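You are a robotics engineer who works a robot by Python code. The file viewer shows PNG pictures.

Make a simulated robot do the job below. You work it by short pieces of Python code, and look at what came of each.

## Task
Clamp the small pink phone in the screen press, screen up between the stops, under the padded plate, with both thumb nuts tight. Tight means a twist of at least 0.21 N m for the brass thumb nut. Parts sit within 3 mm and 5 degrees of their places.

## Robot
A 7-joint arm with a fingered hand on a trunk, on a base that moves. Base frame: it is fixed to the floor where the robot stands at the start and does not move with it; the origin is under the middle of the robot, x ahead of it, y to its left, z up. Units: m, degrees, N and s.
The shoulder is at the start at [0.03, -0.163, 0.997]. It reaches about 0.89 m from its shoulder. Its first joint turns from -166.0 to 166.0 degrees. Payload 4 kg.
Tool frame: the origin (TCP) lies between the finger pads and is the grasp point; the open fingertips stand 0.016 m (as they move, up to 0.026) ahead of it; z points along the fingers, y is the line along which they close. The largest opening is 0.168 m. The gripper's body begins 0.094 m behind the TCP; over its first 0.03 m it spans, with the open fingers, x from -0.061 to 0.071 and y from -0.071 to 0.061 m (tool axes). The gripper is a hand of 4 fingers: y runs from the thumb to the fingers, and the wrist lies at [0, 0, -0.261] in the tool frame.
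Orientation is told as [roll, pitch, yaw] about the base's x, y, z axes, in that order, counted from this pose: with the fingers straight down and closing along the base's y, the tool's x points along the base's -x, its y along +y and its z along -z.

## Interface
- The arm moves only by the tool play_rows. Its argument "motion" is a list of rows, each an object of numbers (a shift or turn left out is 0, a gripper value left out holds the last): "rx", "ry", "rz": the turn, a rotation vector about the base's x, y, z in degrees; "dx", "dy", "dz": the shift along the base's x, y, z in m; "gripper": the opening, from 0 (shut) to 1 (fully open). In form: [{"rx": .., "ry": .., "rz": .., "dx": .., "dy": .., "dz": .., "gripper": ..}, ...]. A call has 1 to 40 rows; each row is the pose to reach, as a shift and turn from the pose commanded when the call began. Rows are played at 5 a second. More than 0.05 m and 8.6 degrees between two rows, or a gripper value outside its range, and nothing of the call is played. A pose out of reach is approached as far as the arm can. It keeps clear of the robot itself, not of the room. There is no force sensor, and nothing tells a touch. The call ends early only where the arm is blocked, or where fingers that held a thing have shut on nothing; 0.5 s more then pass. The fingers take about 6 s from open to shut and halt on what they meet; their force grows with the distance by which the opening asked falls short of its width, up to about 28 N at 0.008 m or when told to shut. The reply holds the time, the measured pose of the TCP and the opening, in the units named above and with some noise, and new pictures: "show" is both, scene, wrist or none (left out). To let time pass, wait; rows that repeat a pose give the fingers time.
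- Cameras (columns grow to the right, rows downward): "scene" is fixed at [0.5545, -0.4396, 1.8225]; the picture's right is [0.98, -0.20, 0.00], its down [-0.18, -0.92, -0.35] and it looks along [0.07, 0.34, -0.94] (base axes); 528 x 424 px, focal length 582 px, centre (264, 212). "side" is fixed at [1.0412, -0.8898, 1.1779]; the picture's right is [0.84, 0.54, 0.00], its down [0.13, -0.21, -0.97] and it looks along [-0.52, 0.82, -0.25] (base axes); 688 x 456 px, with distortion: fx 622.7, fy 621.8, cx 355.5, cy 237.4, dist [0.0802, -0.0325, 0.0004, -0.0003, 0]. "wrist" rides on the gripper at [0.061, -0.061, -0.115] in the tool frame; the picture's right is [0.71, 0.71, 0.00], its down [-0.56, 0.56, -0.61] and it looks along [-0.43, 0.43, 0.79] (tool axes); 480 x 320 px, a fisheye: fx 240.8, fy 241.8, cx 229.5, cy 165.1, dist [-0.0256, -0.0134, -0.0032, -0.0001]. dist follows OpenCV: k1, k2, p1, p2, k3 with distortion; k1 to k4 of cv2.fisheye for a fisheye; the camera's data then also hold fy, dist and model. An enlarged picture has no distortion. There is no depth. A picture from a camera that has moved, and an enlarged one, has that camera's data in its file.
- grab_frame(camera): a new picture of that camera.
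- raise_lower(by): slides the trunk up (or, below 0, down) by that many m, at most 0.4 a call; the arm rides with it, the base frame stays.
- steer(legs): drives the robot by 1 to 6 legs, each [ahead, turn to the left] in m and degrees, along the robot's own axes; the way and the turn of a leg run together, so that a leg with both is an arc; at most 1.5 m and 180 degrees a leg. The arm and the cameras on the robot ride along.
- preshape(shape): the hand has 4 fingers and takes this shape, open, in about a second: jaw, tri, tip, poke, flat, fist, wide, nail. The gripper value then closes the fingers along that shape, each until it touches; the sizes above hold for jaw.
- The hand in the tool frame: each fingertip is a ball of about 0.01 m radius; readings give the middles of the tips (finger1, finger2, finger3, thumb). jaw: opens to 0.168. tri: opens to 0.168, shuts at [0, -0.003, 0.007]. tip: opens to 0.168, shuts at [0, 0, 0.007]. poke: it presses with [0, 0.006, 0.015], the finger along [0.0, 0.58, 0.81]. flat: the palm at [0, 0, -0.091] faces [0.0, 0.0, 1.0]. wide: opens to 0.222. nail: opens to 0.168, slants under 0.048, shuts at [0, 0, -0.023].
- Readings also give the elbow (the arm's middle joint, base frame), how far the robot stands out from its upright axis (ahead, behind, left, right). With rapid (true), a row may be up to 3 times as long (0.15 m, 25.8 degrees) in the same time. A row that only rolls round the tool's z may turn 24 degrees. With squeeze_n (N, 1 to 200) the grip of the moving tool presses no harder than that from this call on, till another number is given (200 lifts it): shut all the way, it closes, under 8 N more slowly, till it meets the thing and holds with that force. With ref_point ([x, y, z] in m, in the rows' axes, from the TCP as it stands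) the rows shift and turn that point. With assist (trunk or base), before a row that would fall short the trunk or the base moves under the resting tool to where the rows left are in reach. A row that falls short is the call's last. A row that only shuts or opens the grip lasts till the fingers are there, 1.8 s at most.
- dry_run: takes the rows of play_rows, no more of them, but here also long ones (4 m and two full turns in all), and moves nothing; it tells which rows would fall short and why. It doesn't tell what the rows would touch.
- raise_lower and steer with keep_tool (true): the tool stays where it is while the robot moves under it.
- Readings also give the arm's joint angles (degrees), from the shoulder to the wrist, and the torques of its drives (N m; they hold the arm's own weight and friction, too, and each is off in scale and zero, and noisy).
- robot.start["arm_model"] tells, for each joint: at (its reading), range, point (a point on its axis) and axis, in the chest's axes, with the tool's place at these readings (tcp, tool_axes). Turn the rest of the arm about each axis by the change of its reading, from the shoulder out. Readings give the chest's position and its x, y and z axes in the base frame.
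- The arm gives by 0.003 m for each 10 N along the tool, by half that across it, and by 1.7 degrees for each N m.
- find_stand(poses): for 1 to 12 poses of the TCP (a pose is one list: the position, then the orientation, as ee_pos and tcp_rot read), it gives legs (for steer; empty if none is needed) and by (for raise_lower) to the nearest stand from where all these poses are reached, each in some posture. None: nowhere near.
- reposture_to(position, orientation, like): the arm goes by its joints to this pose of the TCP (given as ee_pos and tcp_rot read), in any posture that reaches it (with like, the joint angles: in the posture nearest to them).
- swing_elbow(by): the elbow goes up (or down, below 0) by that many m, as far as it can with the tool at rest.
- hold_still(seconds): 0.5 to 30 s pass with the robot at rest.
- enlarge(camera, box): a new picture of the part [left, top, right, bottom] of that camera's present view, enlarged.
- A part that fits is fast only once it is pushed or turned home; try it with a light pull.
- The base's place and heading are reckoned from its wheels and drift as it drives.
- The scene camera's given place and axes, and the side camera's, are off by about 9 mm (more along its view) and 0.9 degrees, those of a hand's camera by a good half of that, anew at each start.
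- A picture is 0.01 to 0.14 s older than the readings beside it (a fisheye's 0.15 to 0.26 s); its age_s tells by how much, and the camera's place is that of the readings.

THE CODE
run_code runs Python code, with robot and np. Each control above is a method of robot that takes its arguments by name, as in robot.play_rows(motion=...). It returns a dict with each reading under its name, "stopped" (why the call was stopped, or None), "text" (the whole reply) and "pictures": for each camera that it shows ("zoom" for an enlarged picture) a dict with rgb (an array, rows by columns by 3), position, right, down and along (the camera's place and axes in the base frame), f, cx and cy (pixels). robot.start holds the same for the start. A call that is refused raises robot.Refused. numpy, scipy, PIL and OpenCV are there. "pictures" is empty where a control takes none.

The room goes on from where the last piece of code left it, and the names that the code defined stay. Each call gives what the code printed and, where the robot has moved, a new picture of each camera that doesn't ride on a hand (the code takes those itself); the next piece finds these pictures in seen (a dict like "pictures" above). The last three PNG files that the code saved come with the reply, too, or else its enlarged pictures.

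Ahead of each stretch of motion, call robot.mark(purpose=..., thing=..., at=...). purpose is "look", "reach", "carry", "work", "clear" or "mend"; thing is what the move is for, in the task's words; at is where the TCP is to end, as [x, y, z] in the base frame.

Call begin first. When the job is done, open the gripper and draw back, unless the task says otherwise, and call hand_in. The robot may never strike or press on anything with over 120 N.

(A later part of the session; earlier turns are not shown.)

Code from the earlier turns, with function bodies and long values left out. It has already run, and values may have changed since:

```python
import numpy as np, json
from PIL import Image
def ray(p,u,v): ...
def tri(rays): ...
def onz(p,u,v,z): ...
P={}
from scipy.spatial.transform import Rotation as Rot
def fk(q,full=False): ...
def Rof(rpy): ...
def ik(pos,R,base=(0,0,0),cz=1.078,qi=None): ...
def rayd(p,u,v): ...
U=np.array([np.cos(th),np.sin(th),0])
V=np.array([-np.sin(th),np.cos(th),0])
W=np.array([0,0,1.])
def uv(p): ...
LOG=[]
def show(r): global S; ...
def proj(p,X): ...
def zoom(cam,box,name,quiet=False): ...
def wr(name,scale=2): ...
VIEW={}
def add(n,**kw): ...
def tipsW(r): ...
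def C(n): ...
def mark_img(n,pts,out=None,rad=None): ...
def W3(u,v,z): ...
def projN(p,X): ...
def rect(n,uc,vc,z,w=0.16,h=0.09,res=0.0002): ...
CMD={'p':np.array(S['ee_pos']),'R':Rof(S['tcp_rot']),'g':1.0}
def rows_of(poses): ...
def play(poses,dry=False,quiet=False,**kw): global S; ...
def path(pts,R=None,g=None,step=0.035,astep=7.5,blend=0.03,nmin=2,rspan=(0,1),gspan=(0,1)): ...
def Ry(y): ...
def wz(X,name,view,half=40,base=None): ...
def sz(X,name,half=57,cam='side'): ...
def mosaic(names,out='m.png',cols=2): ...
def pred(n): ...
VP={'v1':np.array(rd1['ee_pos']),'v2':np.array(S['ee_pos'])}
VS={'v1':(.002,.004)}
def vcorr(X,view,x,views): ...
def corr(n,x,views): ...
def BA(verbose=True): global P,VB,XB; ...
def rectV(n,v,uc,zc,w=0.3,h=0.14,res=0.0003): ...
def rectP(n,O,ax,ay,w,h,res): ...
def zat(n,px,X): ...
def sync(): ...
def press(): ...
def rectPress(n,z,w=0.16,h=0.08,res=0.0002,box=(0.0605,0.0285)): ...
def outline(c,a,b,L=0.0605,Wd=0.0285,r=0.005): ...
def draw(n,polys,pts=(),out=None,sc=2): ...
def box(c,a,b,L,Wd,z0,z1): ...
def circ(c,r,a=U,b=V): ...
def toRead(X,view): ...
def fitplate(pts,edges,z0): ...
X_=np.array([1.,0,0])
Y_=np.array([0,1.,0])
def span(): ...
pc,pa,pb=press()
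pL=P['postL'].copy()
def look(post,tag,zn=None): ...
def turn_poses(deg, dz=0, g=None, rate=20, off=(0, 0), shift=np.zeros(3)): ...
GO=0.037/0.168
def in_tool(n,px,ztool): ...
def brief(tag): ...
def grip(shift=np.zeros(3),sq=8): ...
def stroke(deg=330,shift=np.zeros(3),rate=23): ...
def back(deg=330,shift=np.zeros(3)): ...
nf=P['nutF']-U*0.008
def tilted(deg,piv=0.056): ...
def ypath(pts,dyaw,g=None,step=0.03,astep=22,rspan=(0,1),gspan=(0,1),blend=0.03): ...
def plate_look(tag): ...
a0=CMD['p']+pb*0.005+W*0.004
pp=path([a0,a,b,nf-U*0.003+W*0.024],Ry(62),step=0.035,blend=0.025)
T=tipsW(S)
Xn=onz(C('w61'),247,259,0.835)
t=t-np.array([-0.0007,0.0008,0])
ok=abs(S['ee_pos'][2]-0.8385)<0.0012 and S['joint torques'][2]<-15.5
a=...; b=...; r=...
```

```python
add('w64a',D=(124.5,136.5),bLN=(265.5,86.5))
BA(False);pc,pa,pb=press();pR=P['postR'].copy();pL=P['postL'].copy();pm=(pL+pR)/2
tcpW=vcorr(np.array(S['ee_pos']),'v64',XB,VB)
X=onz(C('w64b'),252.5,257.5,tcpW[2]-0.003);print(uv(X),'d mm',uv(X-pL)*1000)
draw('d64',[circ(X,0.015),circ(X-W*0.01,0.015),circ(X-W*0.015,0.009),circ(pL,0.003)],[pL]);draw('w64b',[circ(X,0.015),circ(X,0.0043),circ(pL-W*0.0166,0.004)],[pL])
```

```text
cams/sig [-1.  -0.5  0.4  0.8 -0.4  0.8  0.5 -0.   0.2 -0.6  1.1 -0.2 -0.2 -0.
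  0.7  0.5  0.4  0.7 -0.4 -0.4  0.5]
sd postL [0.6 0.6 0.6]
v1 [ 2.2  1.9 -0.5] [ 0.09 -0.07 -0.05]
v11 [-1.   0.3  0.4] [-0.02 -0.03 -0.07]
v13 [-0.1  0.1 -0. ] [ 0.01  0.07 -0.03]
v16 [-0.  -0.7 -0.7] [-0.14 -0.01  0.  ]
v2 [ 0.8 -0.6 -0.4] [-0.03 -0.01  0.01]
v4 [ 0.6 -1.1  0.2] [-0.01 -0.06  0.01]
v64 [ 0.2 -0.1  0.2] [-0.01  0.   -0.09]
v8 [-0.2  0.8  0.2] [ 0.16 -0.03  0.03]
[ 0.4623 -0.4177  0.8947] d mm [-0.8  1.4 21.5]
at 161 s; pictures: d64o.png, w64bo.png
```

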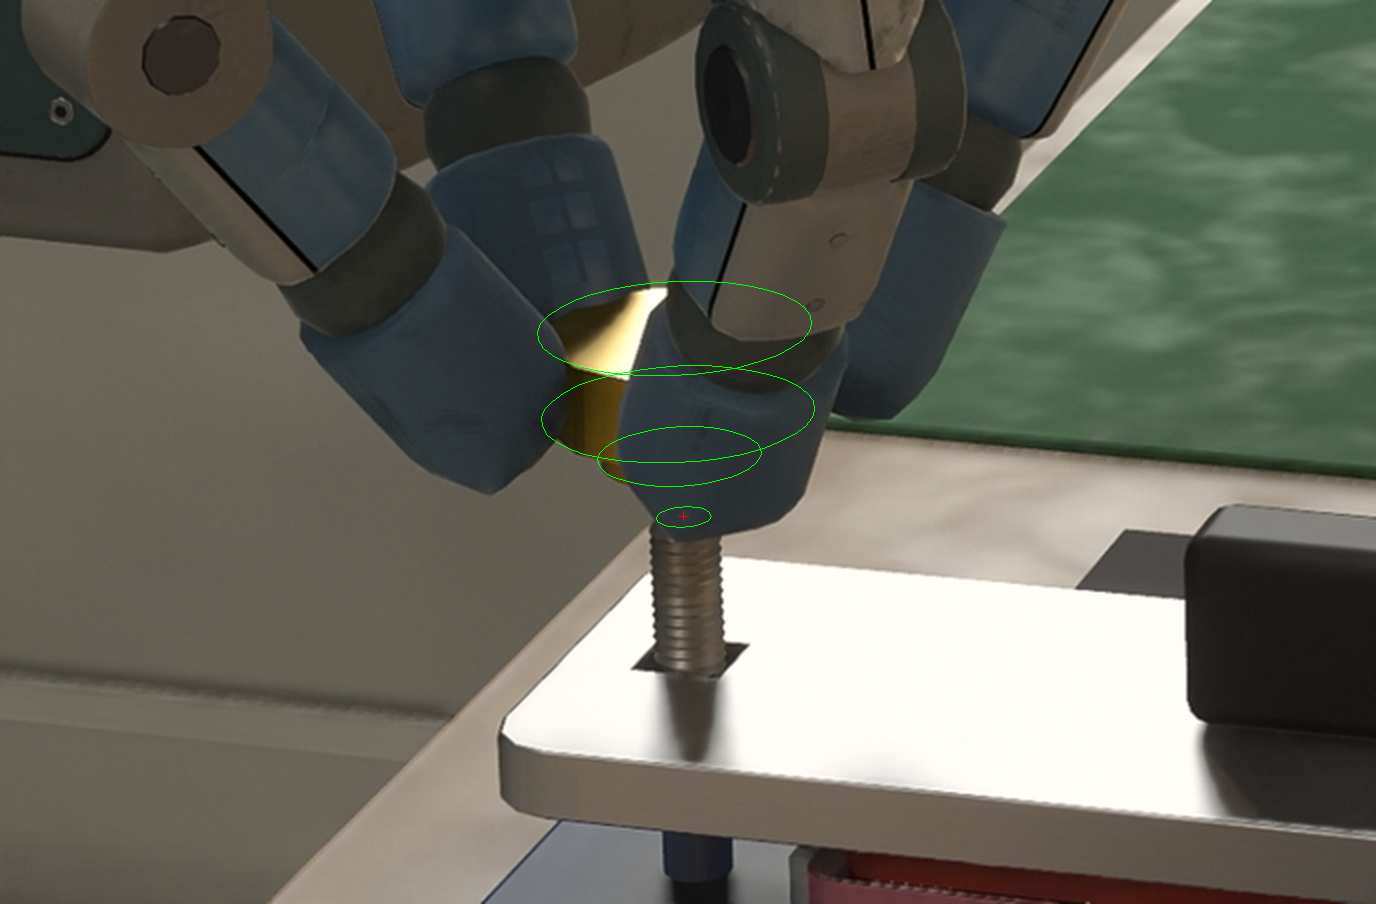

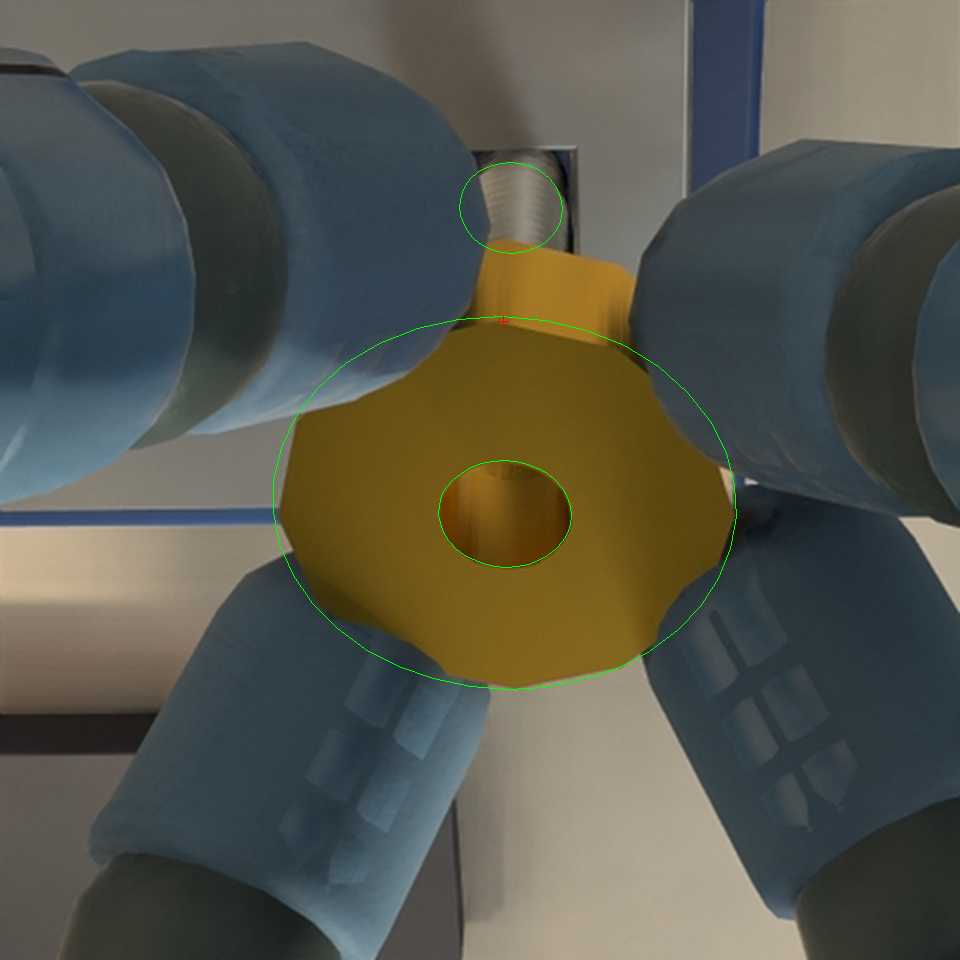

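```python
p64=np.array(S['ee_pos']);goal=p64+U*0.0005-V*0.0015
r=play(path([CMD['p']+U*0.0005-V*0.0015-W*0.0045],step=0.003))
e=goal-np.array(S['ee_pos']);e[2]=0;print('to goal',uv(e)*1000)
if np.linalg.norm(e)<0.002:
    c0=CMD['p']+e*0.6
    r=play([(c0-W*z,CMD['R'],None) for z in(0.0007,0.002,0.004,0.006)])
    if S['joint torques'][3]<-4.6:
        r=play(path([CMD['p']-W*0.0078],step=0.003))
def look(post,tag,zn=None,view='v64'):
    sz(post+W*0.004,'d'+tag);wz(post+W*0.008,'w'+tag,view,half=50)
    Xn=post.copy();Xn[2]=zn
    for n in('d'+tag,'w'+tag): draw(n,[circ(Xn,0.015),circ(Xn,0.0043)],[post])
    a=np.array(Image.open('d'+tag+'o.png'))[100:800,338:1038];b=np.array(Image.open('w'+tag+'o.png'))[130:830,130:830]
    mosaic([a,b],'look.png');print('drawn top',round(Xn[2],4))
    import os
    for n in('d'+tag,'w'+tag,'d'+tag+'o','w'+tag+'o'): os.replace(n+'.png',n+'.img')
look(pL,'65',0.8769)
```

```text
t 162.0 stopped None pos [0.5533, -0.2803, 0.8929] uv [ 0.4561 -0.4204  0.8929] rot [0.1, 0.0, 61.9] w 0.0261
 q [103.3, -81.1, 6.2, 129.1, 0.1, 44.8, -159.4] tau [-0.03, 1.23, -8.97, -5.4, -0.02, 0.07, 0.05] chest [0.2021, -0.0923, 1.0762]
 tips [[0.0162, -0.0007, 0.0058], [0.0, 0.0167, 0.0056], [-0.027, -0.0006, 0.008], [-0.0003, -0.0252, 0.0071]]
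 err mm [-1.   1.1  0.6]
to goal [-0.6 -0.8  0. ]
t 163.3 stopped None pos [0.5532, -0.281, 0.8863] uv [ 0.4558 -0.421   0.8863] rot [0.1, -0.1, 61.9] w 0.0266
 q [103.3, -80.8, 7.3, 129.6, 0.0, 43.2, -159.6] tau [0.37, 0.53, -9.21, -4.84, 0.1, 0.01, 0.02] chest [0.2018, -0.0924, 1.0762]
 tips [[0.0162, -0.0007, 0.0058], [0.0, 0.0167, 0.0056], [-0.0258, -0.0002, 0.0079], [-0.0003, -0.0252, 0.0071]]
 err mm [-0.9  0.9  0. ]
t 164.6 stopped None pos [0.5546, -0.2814, 0.8797] uv [ 0.457  -0.4218  0.8797] rot [0.0, 0.0, 61.8] w 0.0272
 q [103.2, -80.7, 8.3, 130.1, 0.0, 41.7, -159.5] tau [0.52, 0.61, -8.23, -3.97, 0.12, -0.17, 0.02] chest [0.2016, -0.0922, 1.0763]
 tips [[0.0162, -0.0007, 0.0058], [0.0, 0.0167, 0.0056], [-0.027, -0.0002, 0.006], [-0.0002, -0.0248, 0.0053]]
 err mm [0.5 0.5 1.2]
drawn top 0.8769
at 165 s; pictures: scene, side, look.png
```

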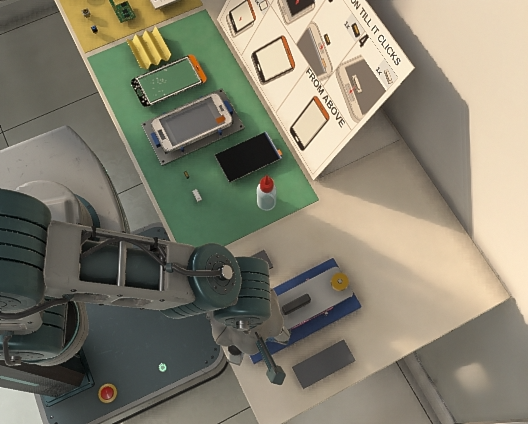

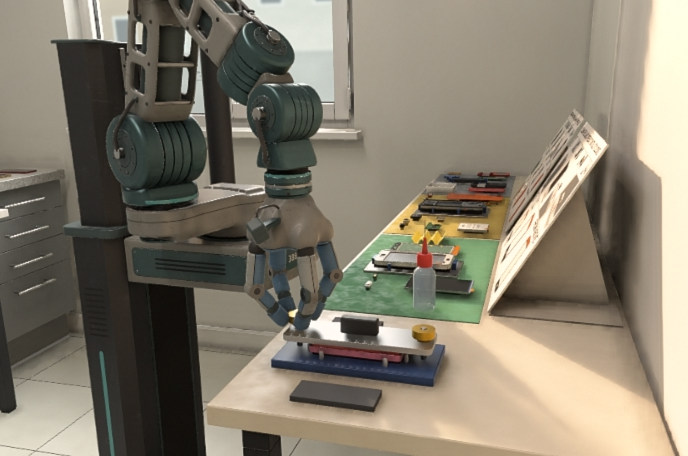

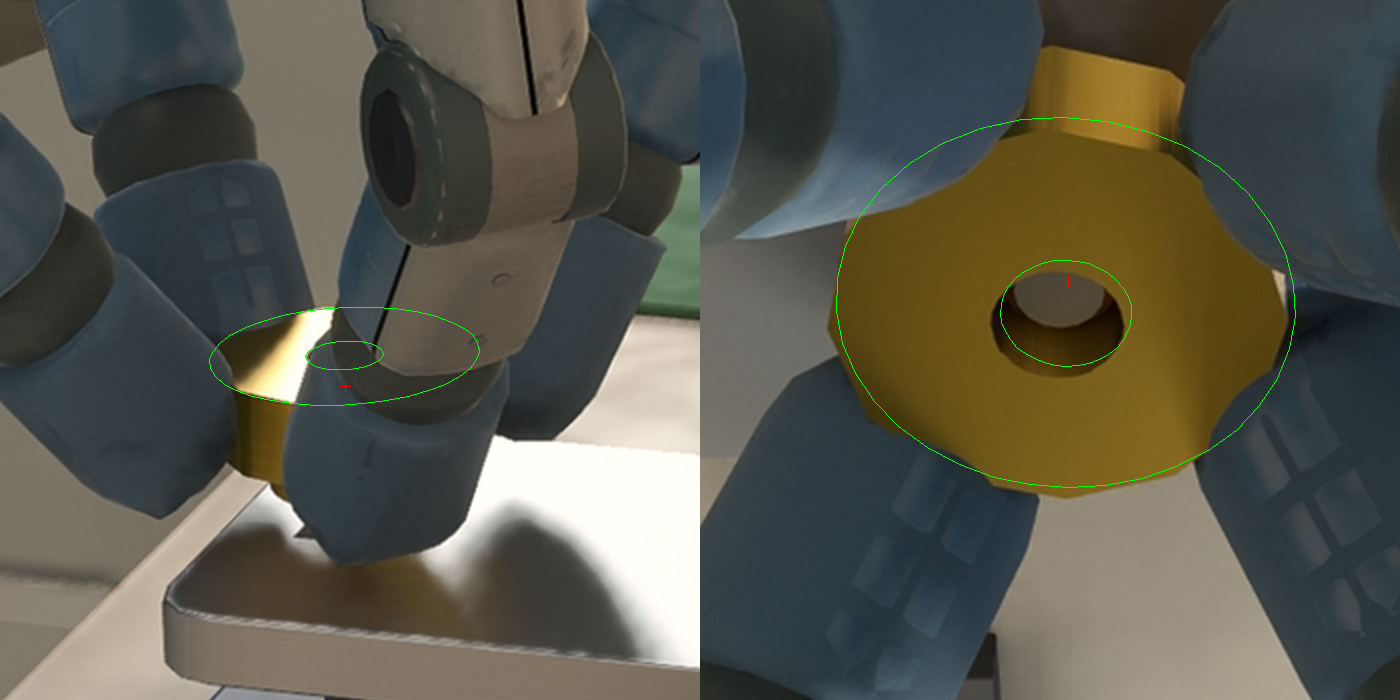

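```python
Xt,dw=in_tool('w65',((1058-700+130)/2,(324+130)/2),0.0027);print(Xt.round(4),uv(dw)*1000)
cen=np.array(S['ee_pos'])+dw;print(uv(cen),uv(pL))
t=np.r_[(0.5*cen+0.5*pL)[:2],0.8797]
robot.mark(purpose='work',thing='brass thumb nut',at=list(map(float,t)))
p0=CMD['p']+W*0.0006
r=play([(p0,CMD['R'],GO),((p0+t)/2,CMD['R'],None),(t,CMD['R'],None)],quiet=True);brief('centred')
grip();brief('grip');print(S['fingertips'])
stroke(330,shift=-W*0.0004)
back(shift=W*0.0006)
look(pL,'66',0.87575)
```

```text
[-0.0069 -0.0022  0.0027] [6.4 3.4 0. ]
[ 0.4634 -0.4184  0.8797] [ 0.4631 -0.4191  0.8732]
centred t 166.2 None uv [ 0.462  -0.4177  0.8814] yaw 61.8 q7 -158.6 tau [-8.95, -4.88, -0.01, -0.07, 0.01] span [0.055  0.0568] chest 1.0762
grip t 167.2 None uv [ 0.4619 -0.4178  0.8813] yaw 61.8 q7 -158.6 tau [-8.8, -4.79, 0.19, -0.09, 0.01] span [0.0463 0.0445] chest 1.0762
[[0.0242, -0.0003, 0.0059], [-0.0001, 0.0214, 0.0076], [-0.0221, 0.0005, 0.0077], [0.0003, -0.0231, 0.0077]]
turn t 170.8 None uv [ 0.4627 -0.4182  0.8781] yaw 91.8 q7 168.6 tau [-6.87, -3.38, -0.79, 0.56, 0.05] span [0.0424 0.0421] chest 1.076
back t 175.2 None uv [ 0.4626 -0.4178  0.8795] yaw 62.0 q7 -158.6 tau [-9.31, -4.59, 0.12, -0.07, 0.01] span [0.0548 0.0556] chest 1.0768
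drawn top 0.8758
at 175 s; pictures: scene, side, look.png
```

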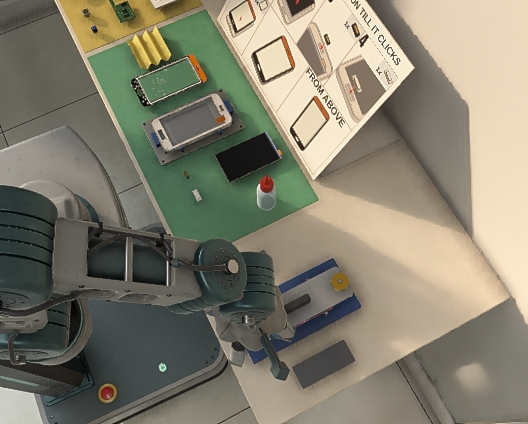

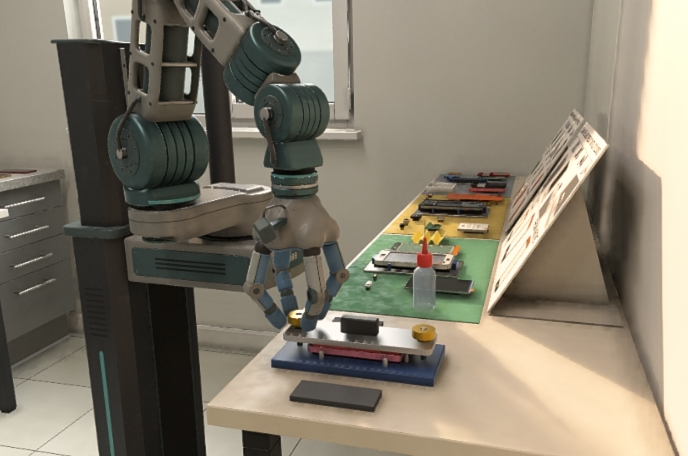

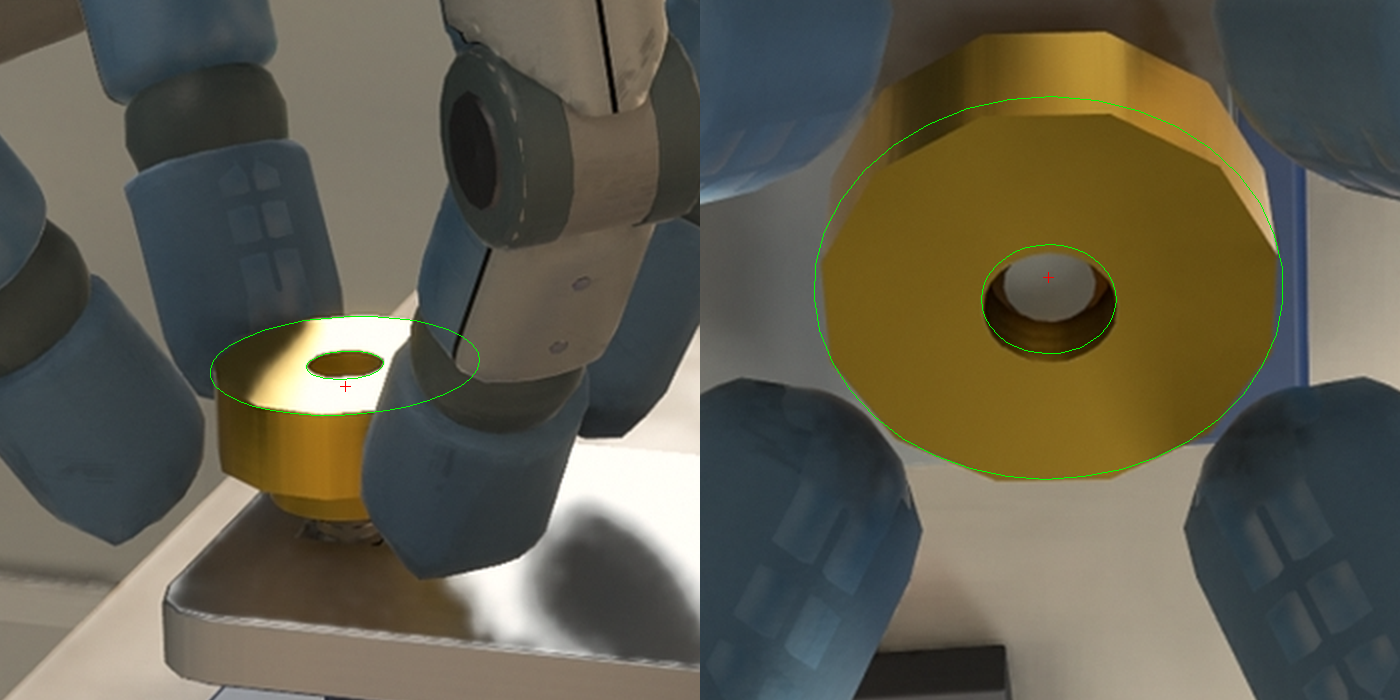

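```python
def grip(shift=np.zeros(3),sq=8,dyaw=0,n=2):
    R=Rot.from_rotvec(W*dyaw,degrees=True).as_matrix()@CMD['R']
    pre=[(CMD['p']+shift,R,None)] if (np.linalg.norm(shift)>0 or dyaw) else []
    return play(pre+[(CMD['p']+shift,R,0.0)]*n,quiet=True,squeeze_n=sq)
for i in range(3):
    grip(dyaw=8 if i==0 else 0);brief('grip')
    stroke()
    if abs(S['joint torques'][6])>0.12: break
    back()
look(pL,'67',0.87235)
```

```text
grip t 176.6 None uv [ 0.4625 -0.4182  0.879 ] yaw 70.0 q7 -166.7 tau [-9.21, -4.73, -0.07, 0.08, 0.05] span [0.0438 0.0431] chest 1.0768
turn t 180.2 None uv [ 0.4621 -0.4194  0.8779] yaw 99.6 q7 161.5 tau [-7.33, -4.16, -0.72, 0.15, 0.04] span [0.0434 0.043 ] chest 1.0762
back t 184.7 None uv [ 0.4626 -0.4177  0.879 ] yaw 69.9 q7 -166.2 tau [-9.42, -4.71, 0.04, 0.09, -0.04] span [0.0558 0.0563] chest 1.0767
grip t 185.8 None uv [ 0.4626 -0.4182  0.8788] yaw 69.8 q7 -166.1 tau [-8.81, -4.47, -0.04, 0.23, 0.02] span [0.0429 0.0438] chest 1.0766
turn t 189.5 None uv [ 0.4637 -0.4186  0.8764] yaw 99.6 q7 162.0 tau [-7.84, -4.33, -0.81, 0.03, 0.07] span [0.0421 0.0409] chest 1.0763
back t 193.9 None uv [ 0.4632 -0.4171  0.8785] yaw 70.0 q7 -166.4 tau [-9.28, -5.07, -0.03, 0.03, 0.0] span [0.0575 0.0556] chest 1.0768
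grip t 196.1 None uv [ 0.4633 -0.4173  0.8782] yaw 69.9 q7 -166.3 tau [-9.49, -4.69, -0.13, 0.14, -0.03] span [0.044  0.0439] chest 1.0768
turn t 199.8 None uv [ 0.4631 -0.4187  0.8768] yaw 99.8 q7 161.3 tau [-7.63, -4.15, -0.9, 0.14, 0.01] span [0.0413 0.0418] chest 1.0766
back t 204.3 None uv [ 0.463  -0.4181  0.8765] yaw 70.0 q7 -166.7 tau [-8.34, -4.95, -0.07, 0.0, 0.0] span [0.0539 0.0566] chest 1.0764
drawn top 0.8724
at 204 s; pictures: scene, side, look.png
```

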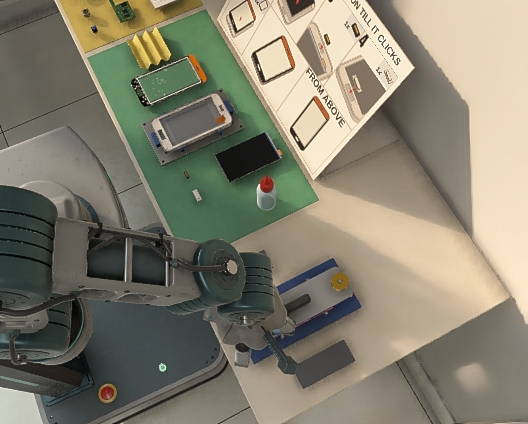

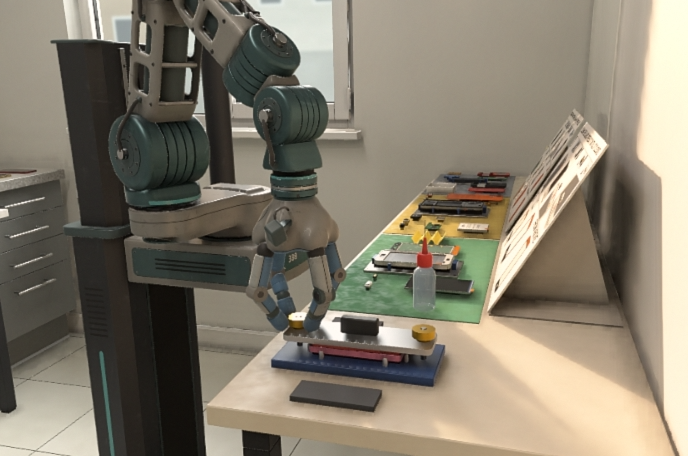

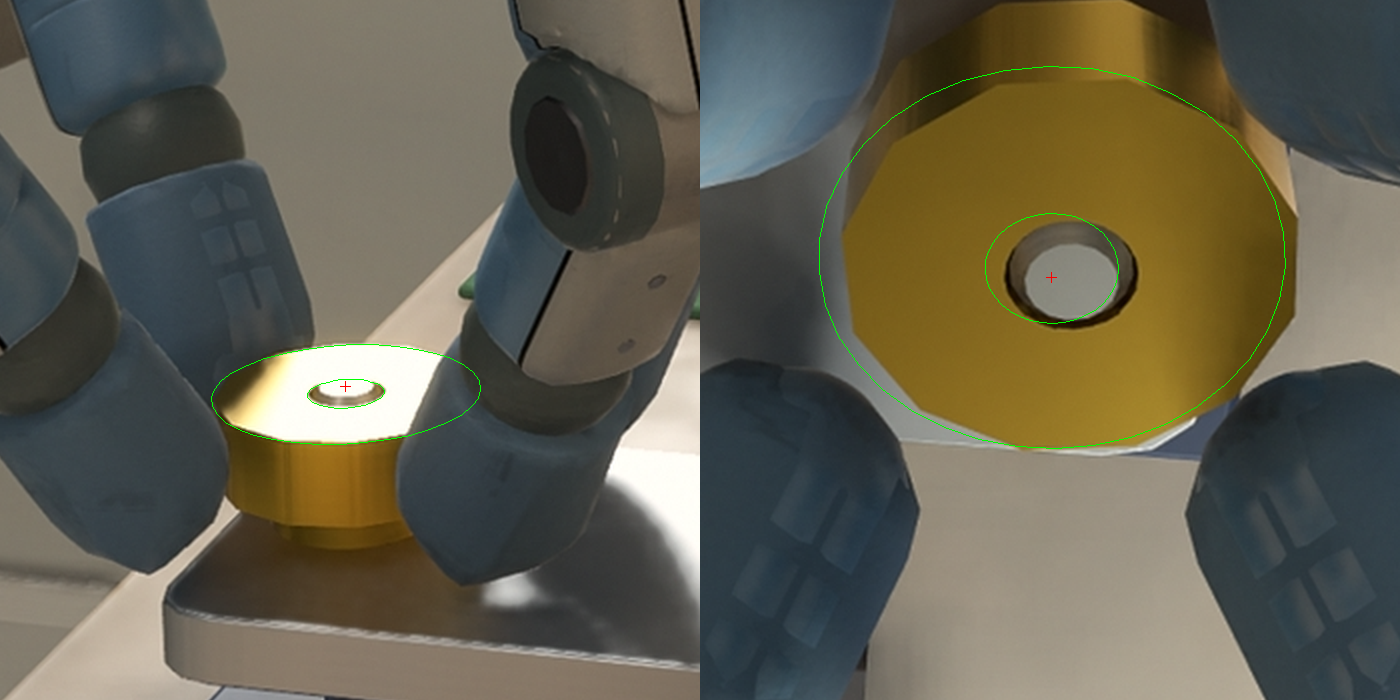

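```python
Xt,dw=in_tool('w67',((1071-700+130)/2,(275+130)/2),0.0042);print(Xt.round(4),uv(dw)*1000, uv(CMD['p']))
t7=np.array([l['joint torques'][6] for l in LOG]);print('tau7 so far mean/sd',t7.mean().round(3),t7.std().round(3))
grip(dw*0.6-W*0.0004,sq=14);brief('grip');print(S['fingertips'])
stroke(100,rate=16);tot=100
while S['joint torques'][6]<0.15 and tot<200:
    stroke(20,rate=10);tot+=20
print(tot)
look(pL,'68',0.872);plate_look('68')
```

```text
[0.0014 0.0006 0.0042] [-1.3 -0.8 -0. ] [ 0.4633 -0.4187  0.8753]
tau7 so far mean/sd 0.015 0.029
grip t 206.0 None uv [ 0.4616 -0.4173  0.8767] yaw 70.0 q7 -166.6 tau [-9.71, -5.51, 0.77, -0.33, -0.01] span [0.0411 0.0429] chest 1.0764
[[0.0227, -0.0007, 0.0062], [-0.0007, 0.0189, 0.0047], [-0.0184, -0.0003, 0.0063], [-0.0002, -0.024, 0.0051]]
turn t 208.0 None uv [ 0.4649 -0.4196  0.8759] yaw -29.6 q7 -67.2 tau [-8.31, -2.65, 0.21, 1.94, 0.09] span [0.0411 0.0429] chest 1.0767
turn t 208.7 None uv [ 0.4655 -0.4204  0.8759] yaw -49.8 q7 -47.2 tau [-7.44, -1.7, -1.01, 2.42, 0.05] span [0.0429 0.0429] chest 1.0768
turn t 209.4 None uv [ 0.4638 -0.4211  0.8745] yaw -70.1 q7 -26.9 tau [-7.41, -1.45, -1.41, 2.39, 0.06] span [0.0429 0.0421] chest 1.0765
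turn t 210.1 None uv [ 0.4644 -0.4213  0.8744] yaw -90.3 q7 -7.0 tau [-8.11, -2.2, -2.12, 1.39, 0.1] span [0.0429 0.0421] chest 1.0765
turn t 210.9 None uv [ 0.4619 -0.4219  0.8759] yaw -110.3 q7 12.7 tau [-7.96, -2.23, -2.01, 1.52, 0.05] span [0.0429 0.0421] chest 1.0765
turn t 211.7 None uv [ 0.4615 -0.4217  0.8756] yaw -130.2 q7 32.3 tau [-7.62, -3.63, -1.92, 0.72, 0.11] span [0.0422 0.0421] chest 1.0765
200
drawn top 0.872
at 212 s; pictures: scene, side, look.png, d68a.png, d68b.png
```

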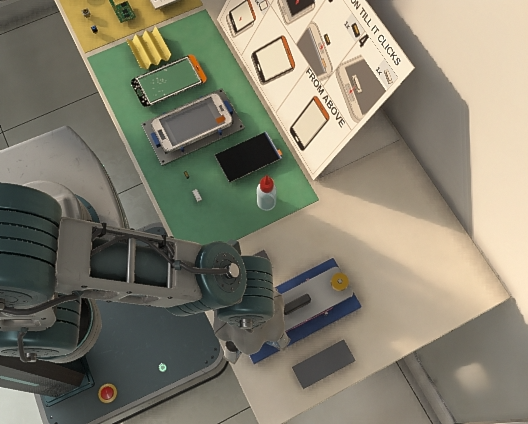

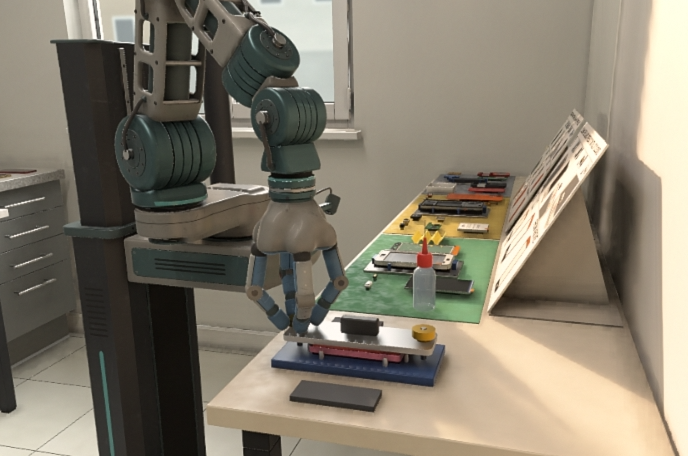

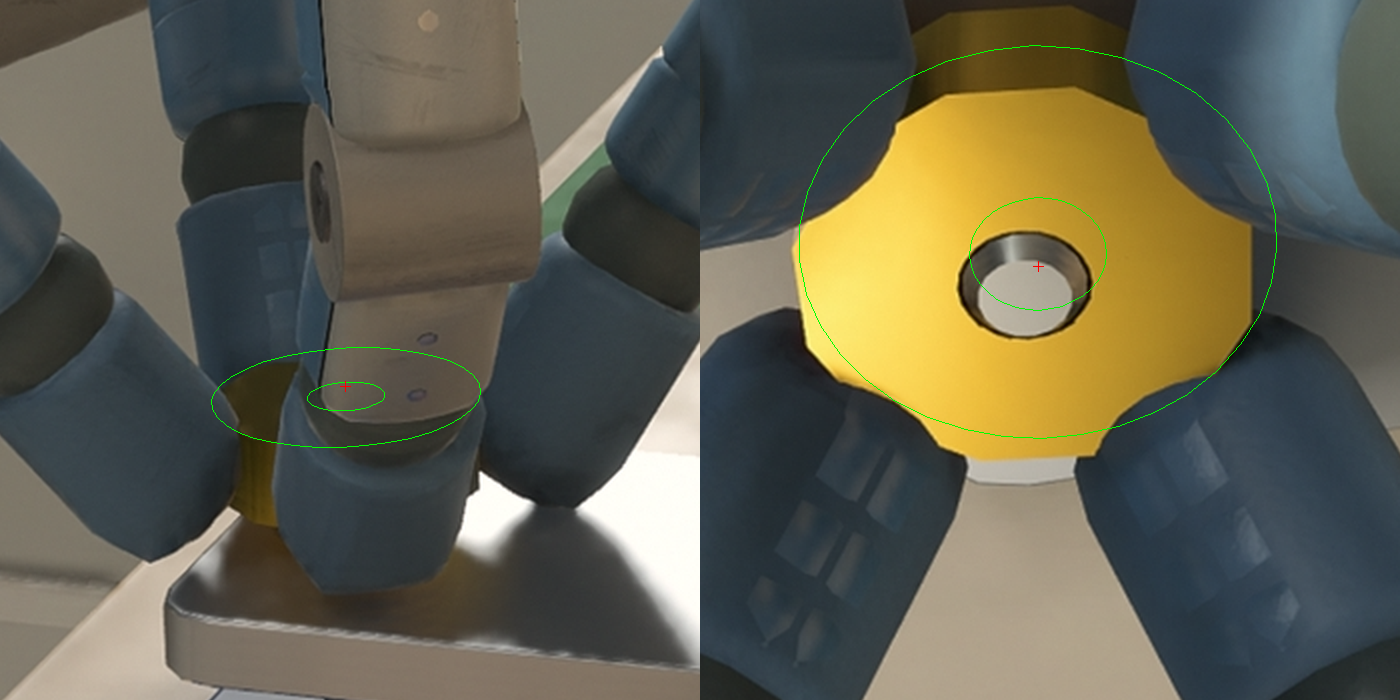

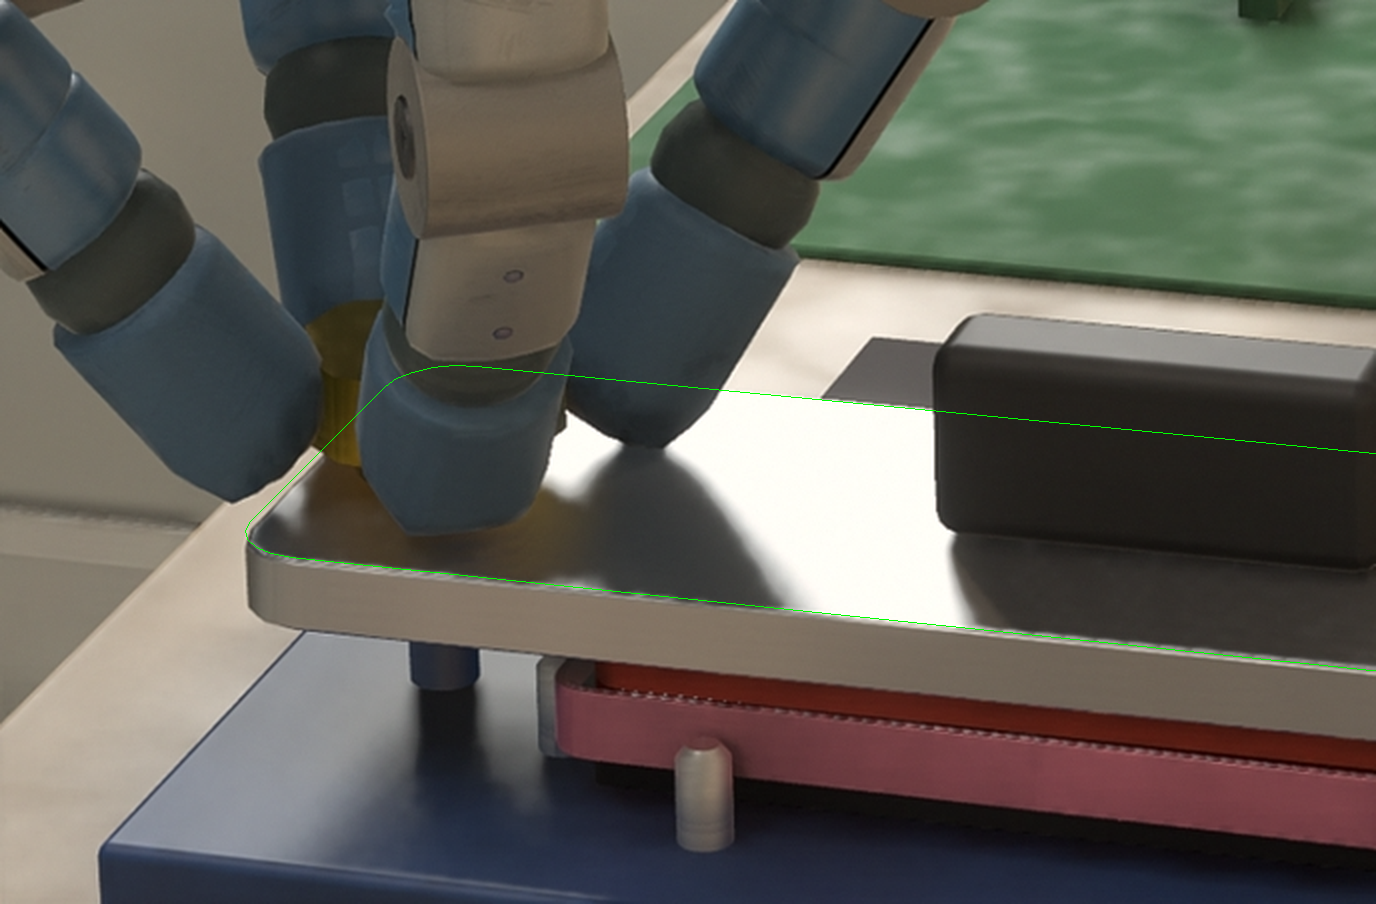

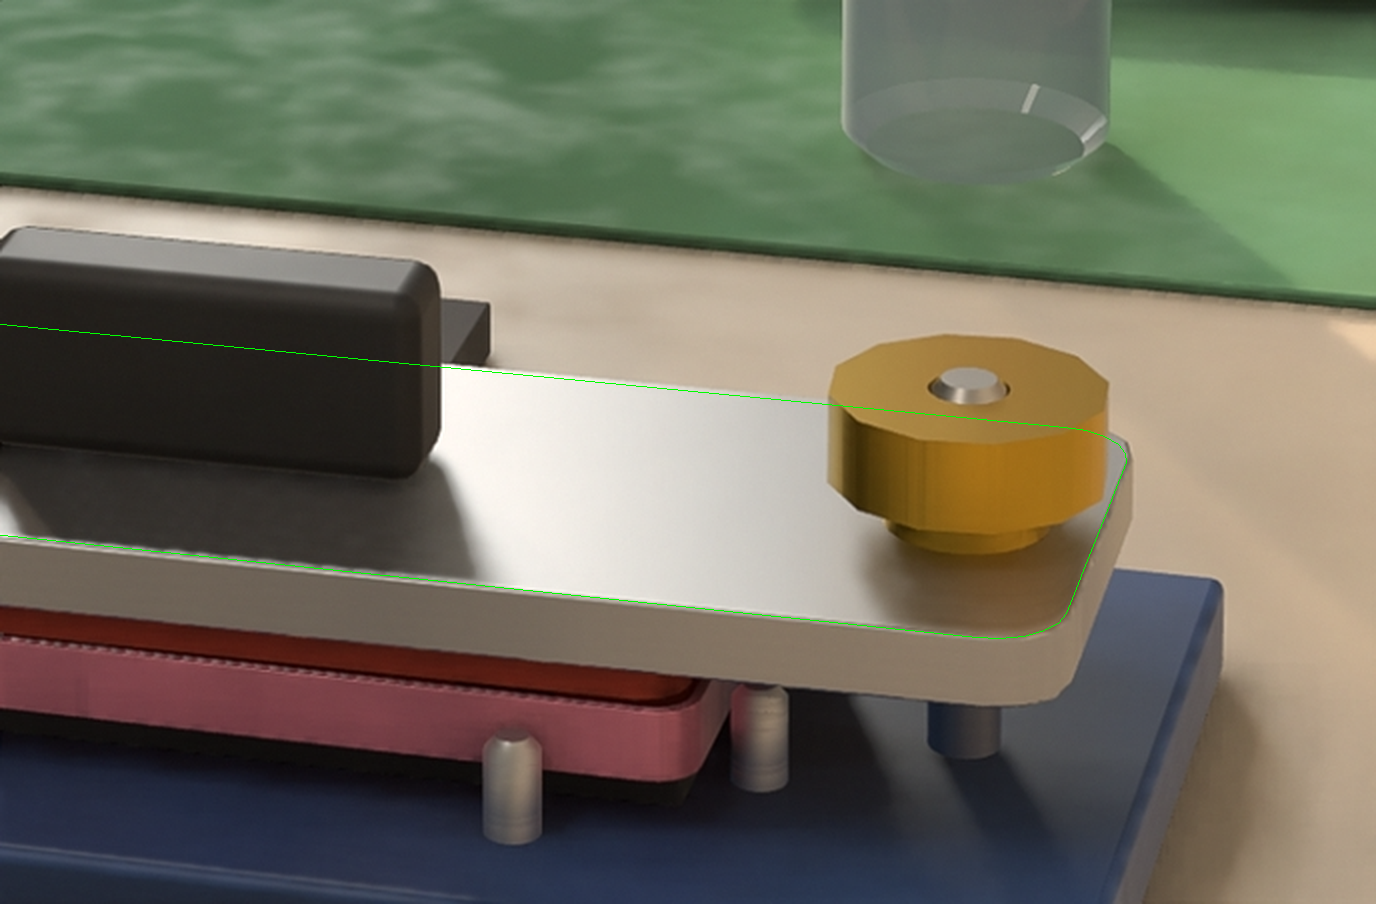

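```python
print(S['fingertips'])
def latF():
    q=np.array(S['joint angles']);az=np.radians(15-(q[0]+q[1]));f=np.array([np.cos(az),np.sin(az),0]);l=np.cross(W,f)
    s=np.radians(q[2]+q[3]-90);arm=(0.075*np.sin(s)+0.265)*np.sin(s)+0.075*np.cos(s)**2
    return f*S['joint torques'][5]/0.265+l*(S['joint torques'][4]-0.02)/arm
def tipoff():
    t=np.array(S['fingertips']);return ((t[0,0]+t[2,0])/2,(t[1,1]+t[3,1])/2)
def step(deg,rate=8,off=None,gain=0.25,dz=0):
    F=latF();sh=F*gain*0.001
    if np.linalg.norm(sh)>0.002: sh*=0.002/np.linalg.norm(sh)
    off=np.array(tipoff())*0.7 if off is None else off
    r=play(turn_poses(deg,dz=-0.00125*deg/360+dz,rate=rate,shift=sh,off=off),quiet=True);brief('step');print('   F',uv(latF())[:2].round(1),'off',np.round(tipoff(),4),'yaw err',round(Rot.from_matrix(Rof(S['tcp_rot'])@CMD['R'].T).as_rotvec(degrees=True)[2],2));assert r['stopped'] is None
step(20,dz=0.0004);tot+=20
while S['joint torques'][6]<0.17 and S['joint angles'][6]<145:
    step(20);tot+=20
print(tot)
look(pL,'69',0.8715)
```

```text
[[0.0227, -0.0007, 0.0062], [-0.0007, 0.0189, 0.0047], [-0.0195, -0.0001, 0.0054], [0.0008, -0.0232, 0.0046]]
step t 213.0 None uv [ 0.4608 -0.4222  0.875 ] yaw -149.9 q7 51.4 tau [-8.47, -4.58, -1.49, -0.12, 0.18] span [0.0422 0.0424] chest 1.0765
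   F [-2.6 -4.7] off [ 0.0016 -0.002 ] yaw err 0.1
220
drawn top 0.8715
at 213 s; pictures: scene, side, look.png
```

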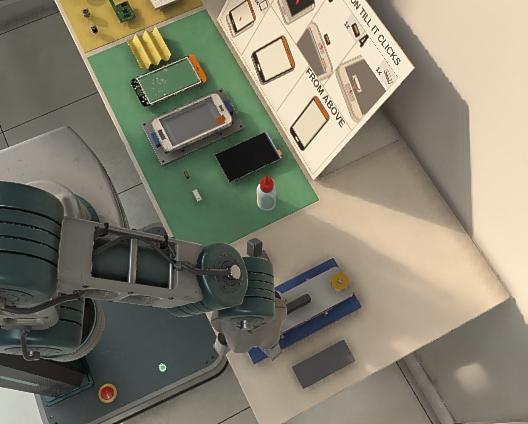

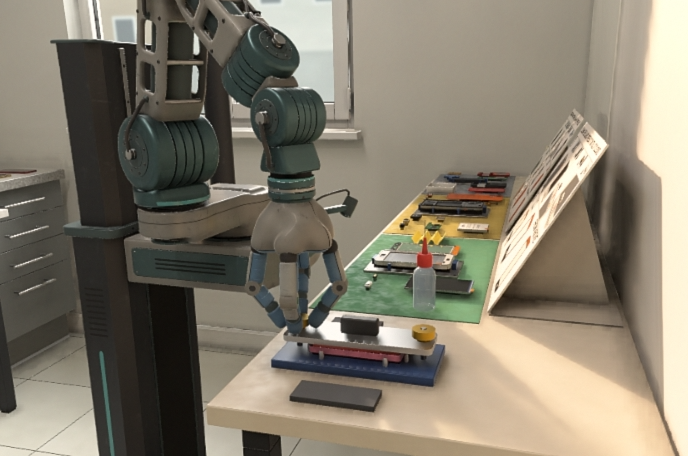

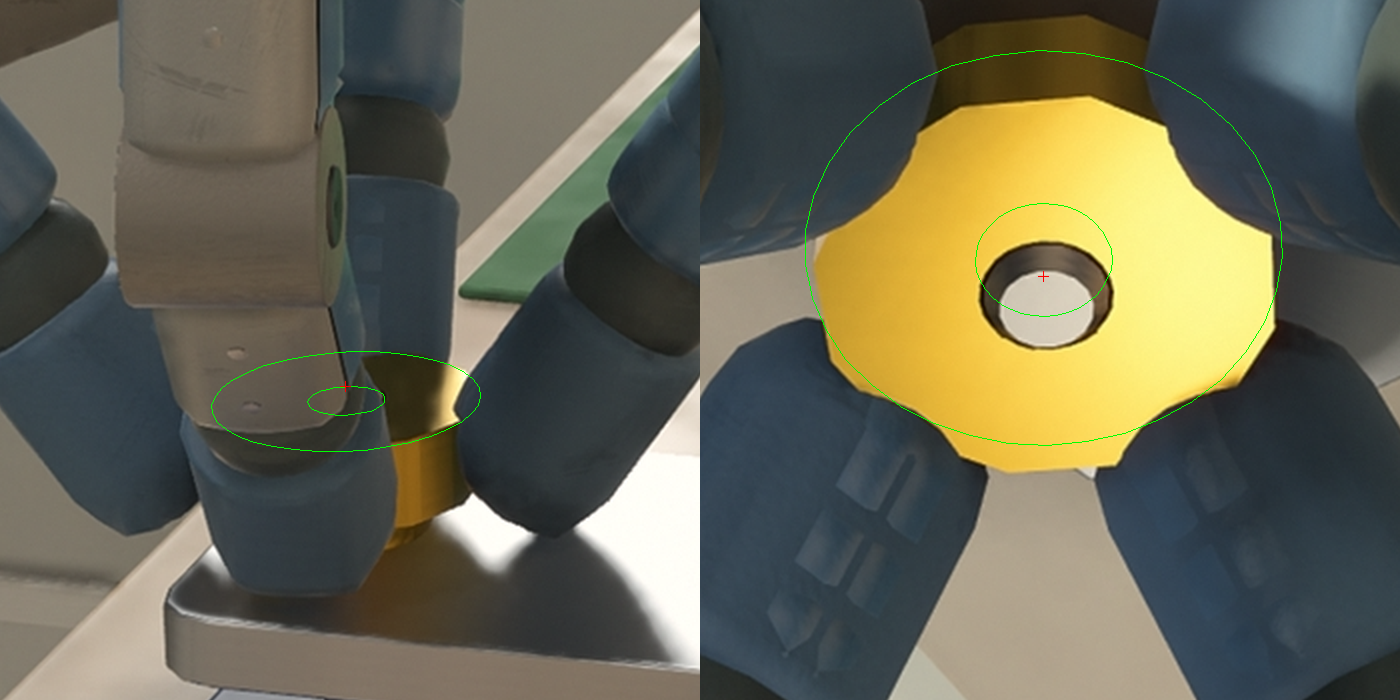

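```python
for i in range(4):
    step(10,rate=5,gain=0.2);tot+=10
    if S['joint torques'][6]>=0.32: break
print(tot)
look(pL,'70',0.8715)
```

```text
step t 213.9 None uv [ 0.4599 -0.4215  0.8756] yaw -160.0 q7 62.2 tau [-9.26, -4.96, -0.98, -0.4, 0.17] span [0.0422 0.0421] chest 1.0765
   F [-2.8 -2.7] off [ 0.0016 -0.0021] yaw err -0.0
step t 214.8 None uv [ 0.4596 -0.4204  0.8757] yaw -169.6 q7 71.8 tau [-8.11, -4.51, 0.01, 0.32, 0.25] span [0.0414 0.0421] chest 1.0764
   F [ 1.1 -0.5] off [ 0.002  -0.0021] yaw err 0.4
step t 215.7 None uv [ 0.4595 -0.4203  0.8758] yaw -179.9 q7 82.0 tau [-9.23, -5.12, 0.16, 0.11, 0.19] span [0.0403 0.0421] chest 1.0764
   F [0.6 0.3] off [ 0.0014 -0.0021] yaw err 0.1
step t 216.6 None uv [ 0.4593 -0.4198  0.8758] yaw 170.1 q7 91.8 tau [-7.96, -3.68, -0.27, 0.49, 0.32] span [0.0403 0.0408] chest 1.0764
   F [ 1.3 -1.7] off [ 0.0014 -0.0015] yaw err 0.1
260
drawn top 0.8715
at 217 s; pictures: scene, side, look.png
```

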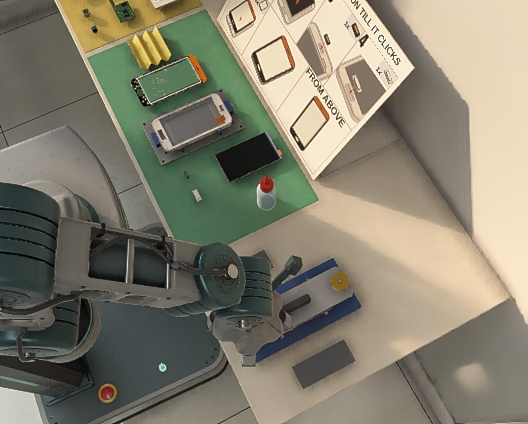

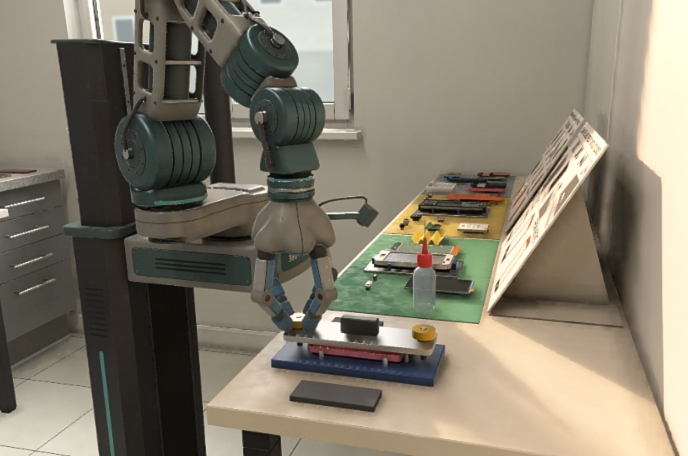

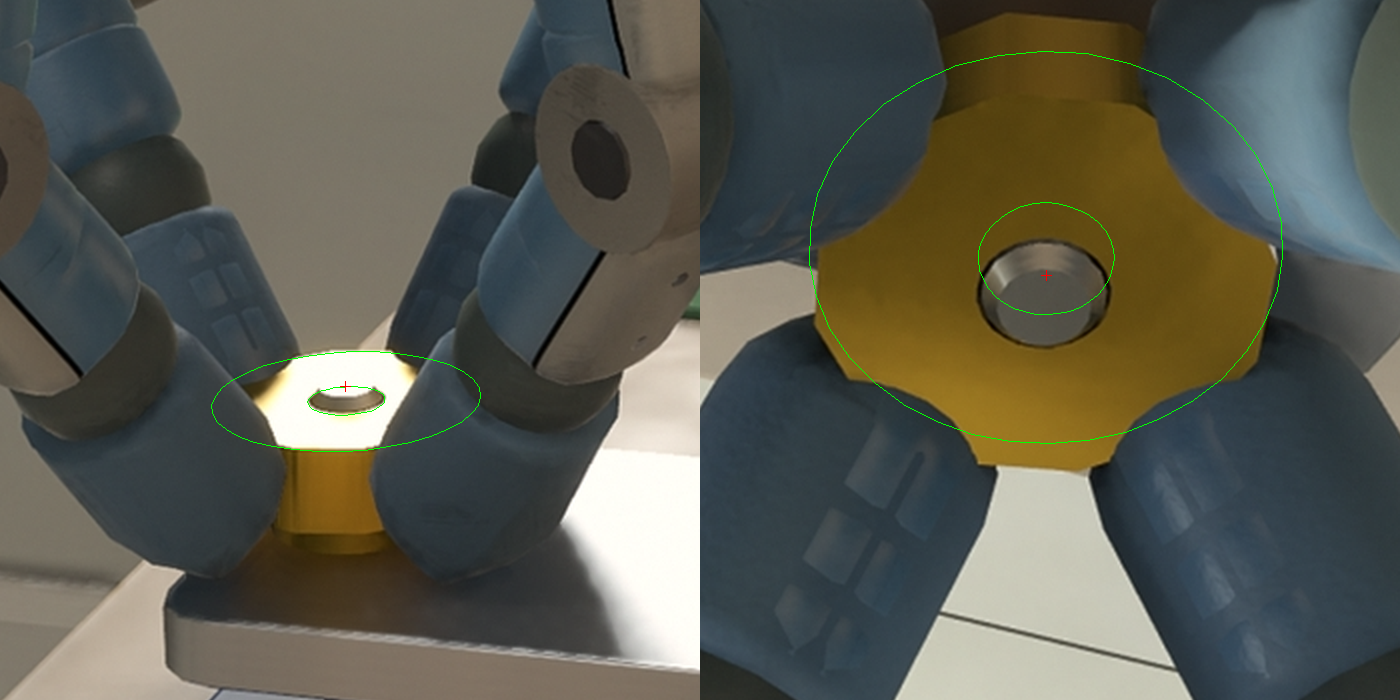

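```python
def avg(n=3):
    global S
    v=[]
    for i in range(n):
        S=robot.hold_still(seconds=0.5);v.append(S['joint torques'][6])
    print('tau7',v,round(float(np.mean(v)),3));return np.mean(v)
avg(3)
def nutangle(n,post,zn):
    # orientation of the 12 flats from the edge directions in a rectified hand picture
    O=post.copy();O[2]=zn
    return rectP(n,O,X_,Y_,0.044,0.044,0.0001)
wz(pL+W*0.008,'w71','v64',half=50)
mosaic([nutangle(n,pL,0.8716) for n in('w68','w69','w70','w71')])
```

```text
tau7 [0.31, 0.29, 0.3] 0.3
at 218 s; pictures: scene, side, w71.png, m.png
```

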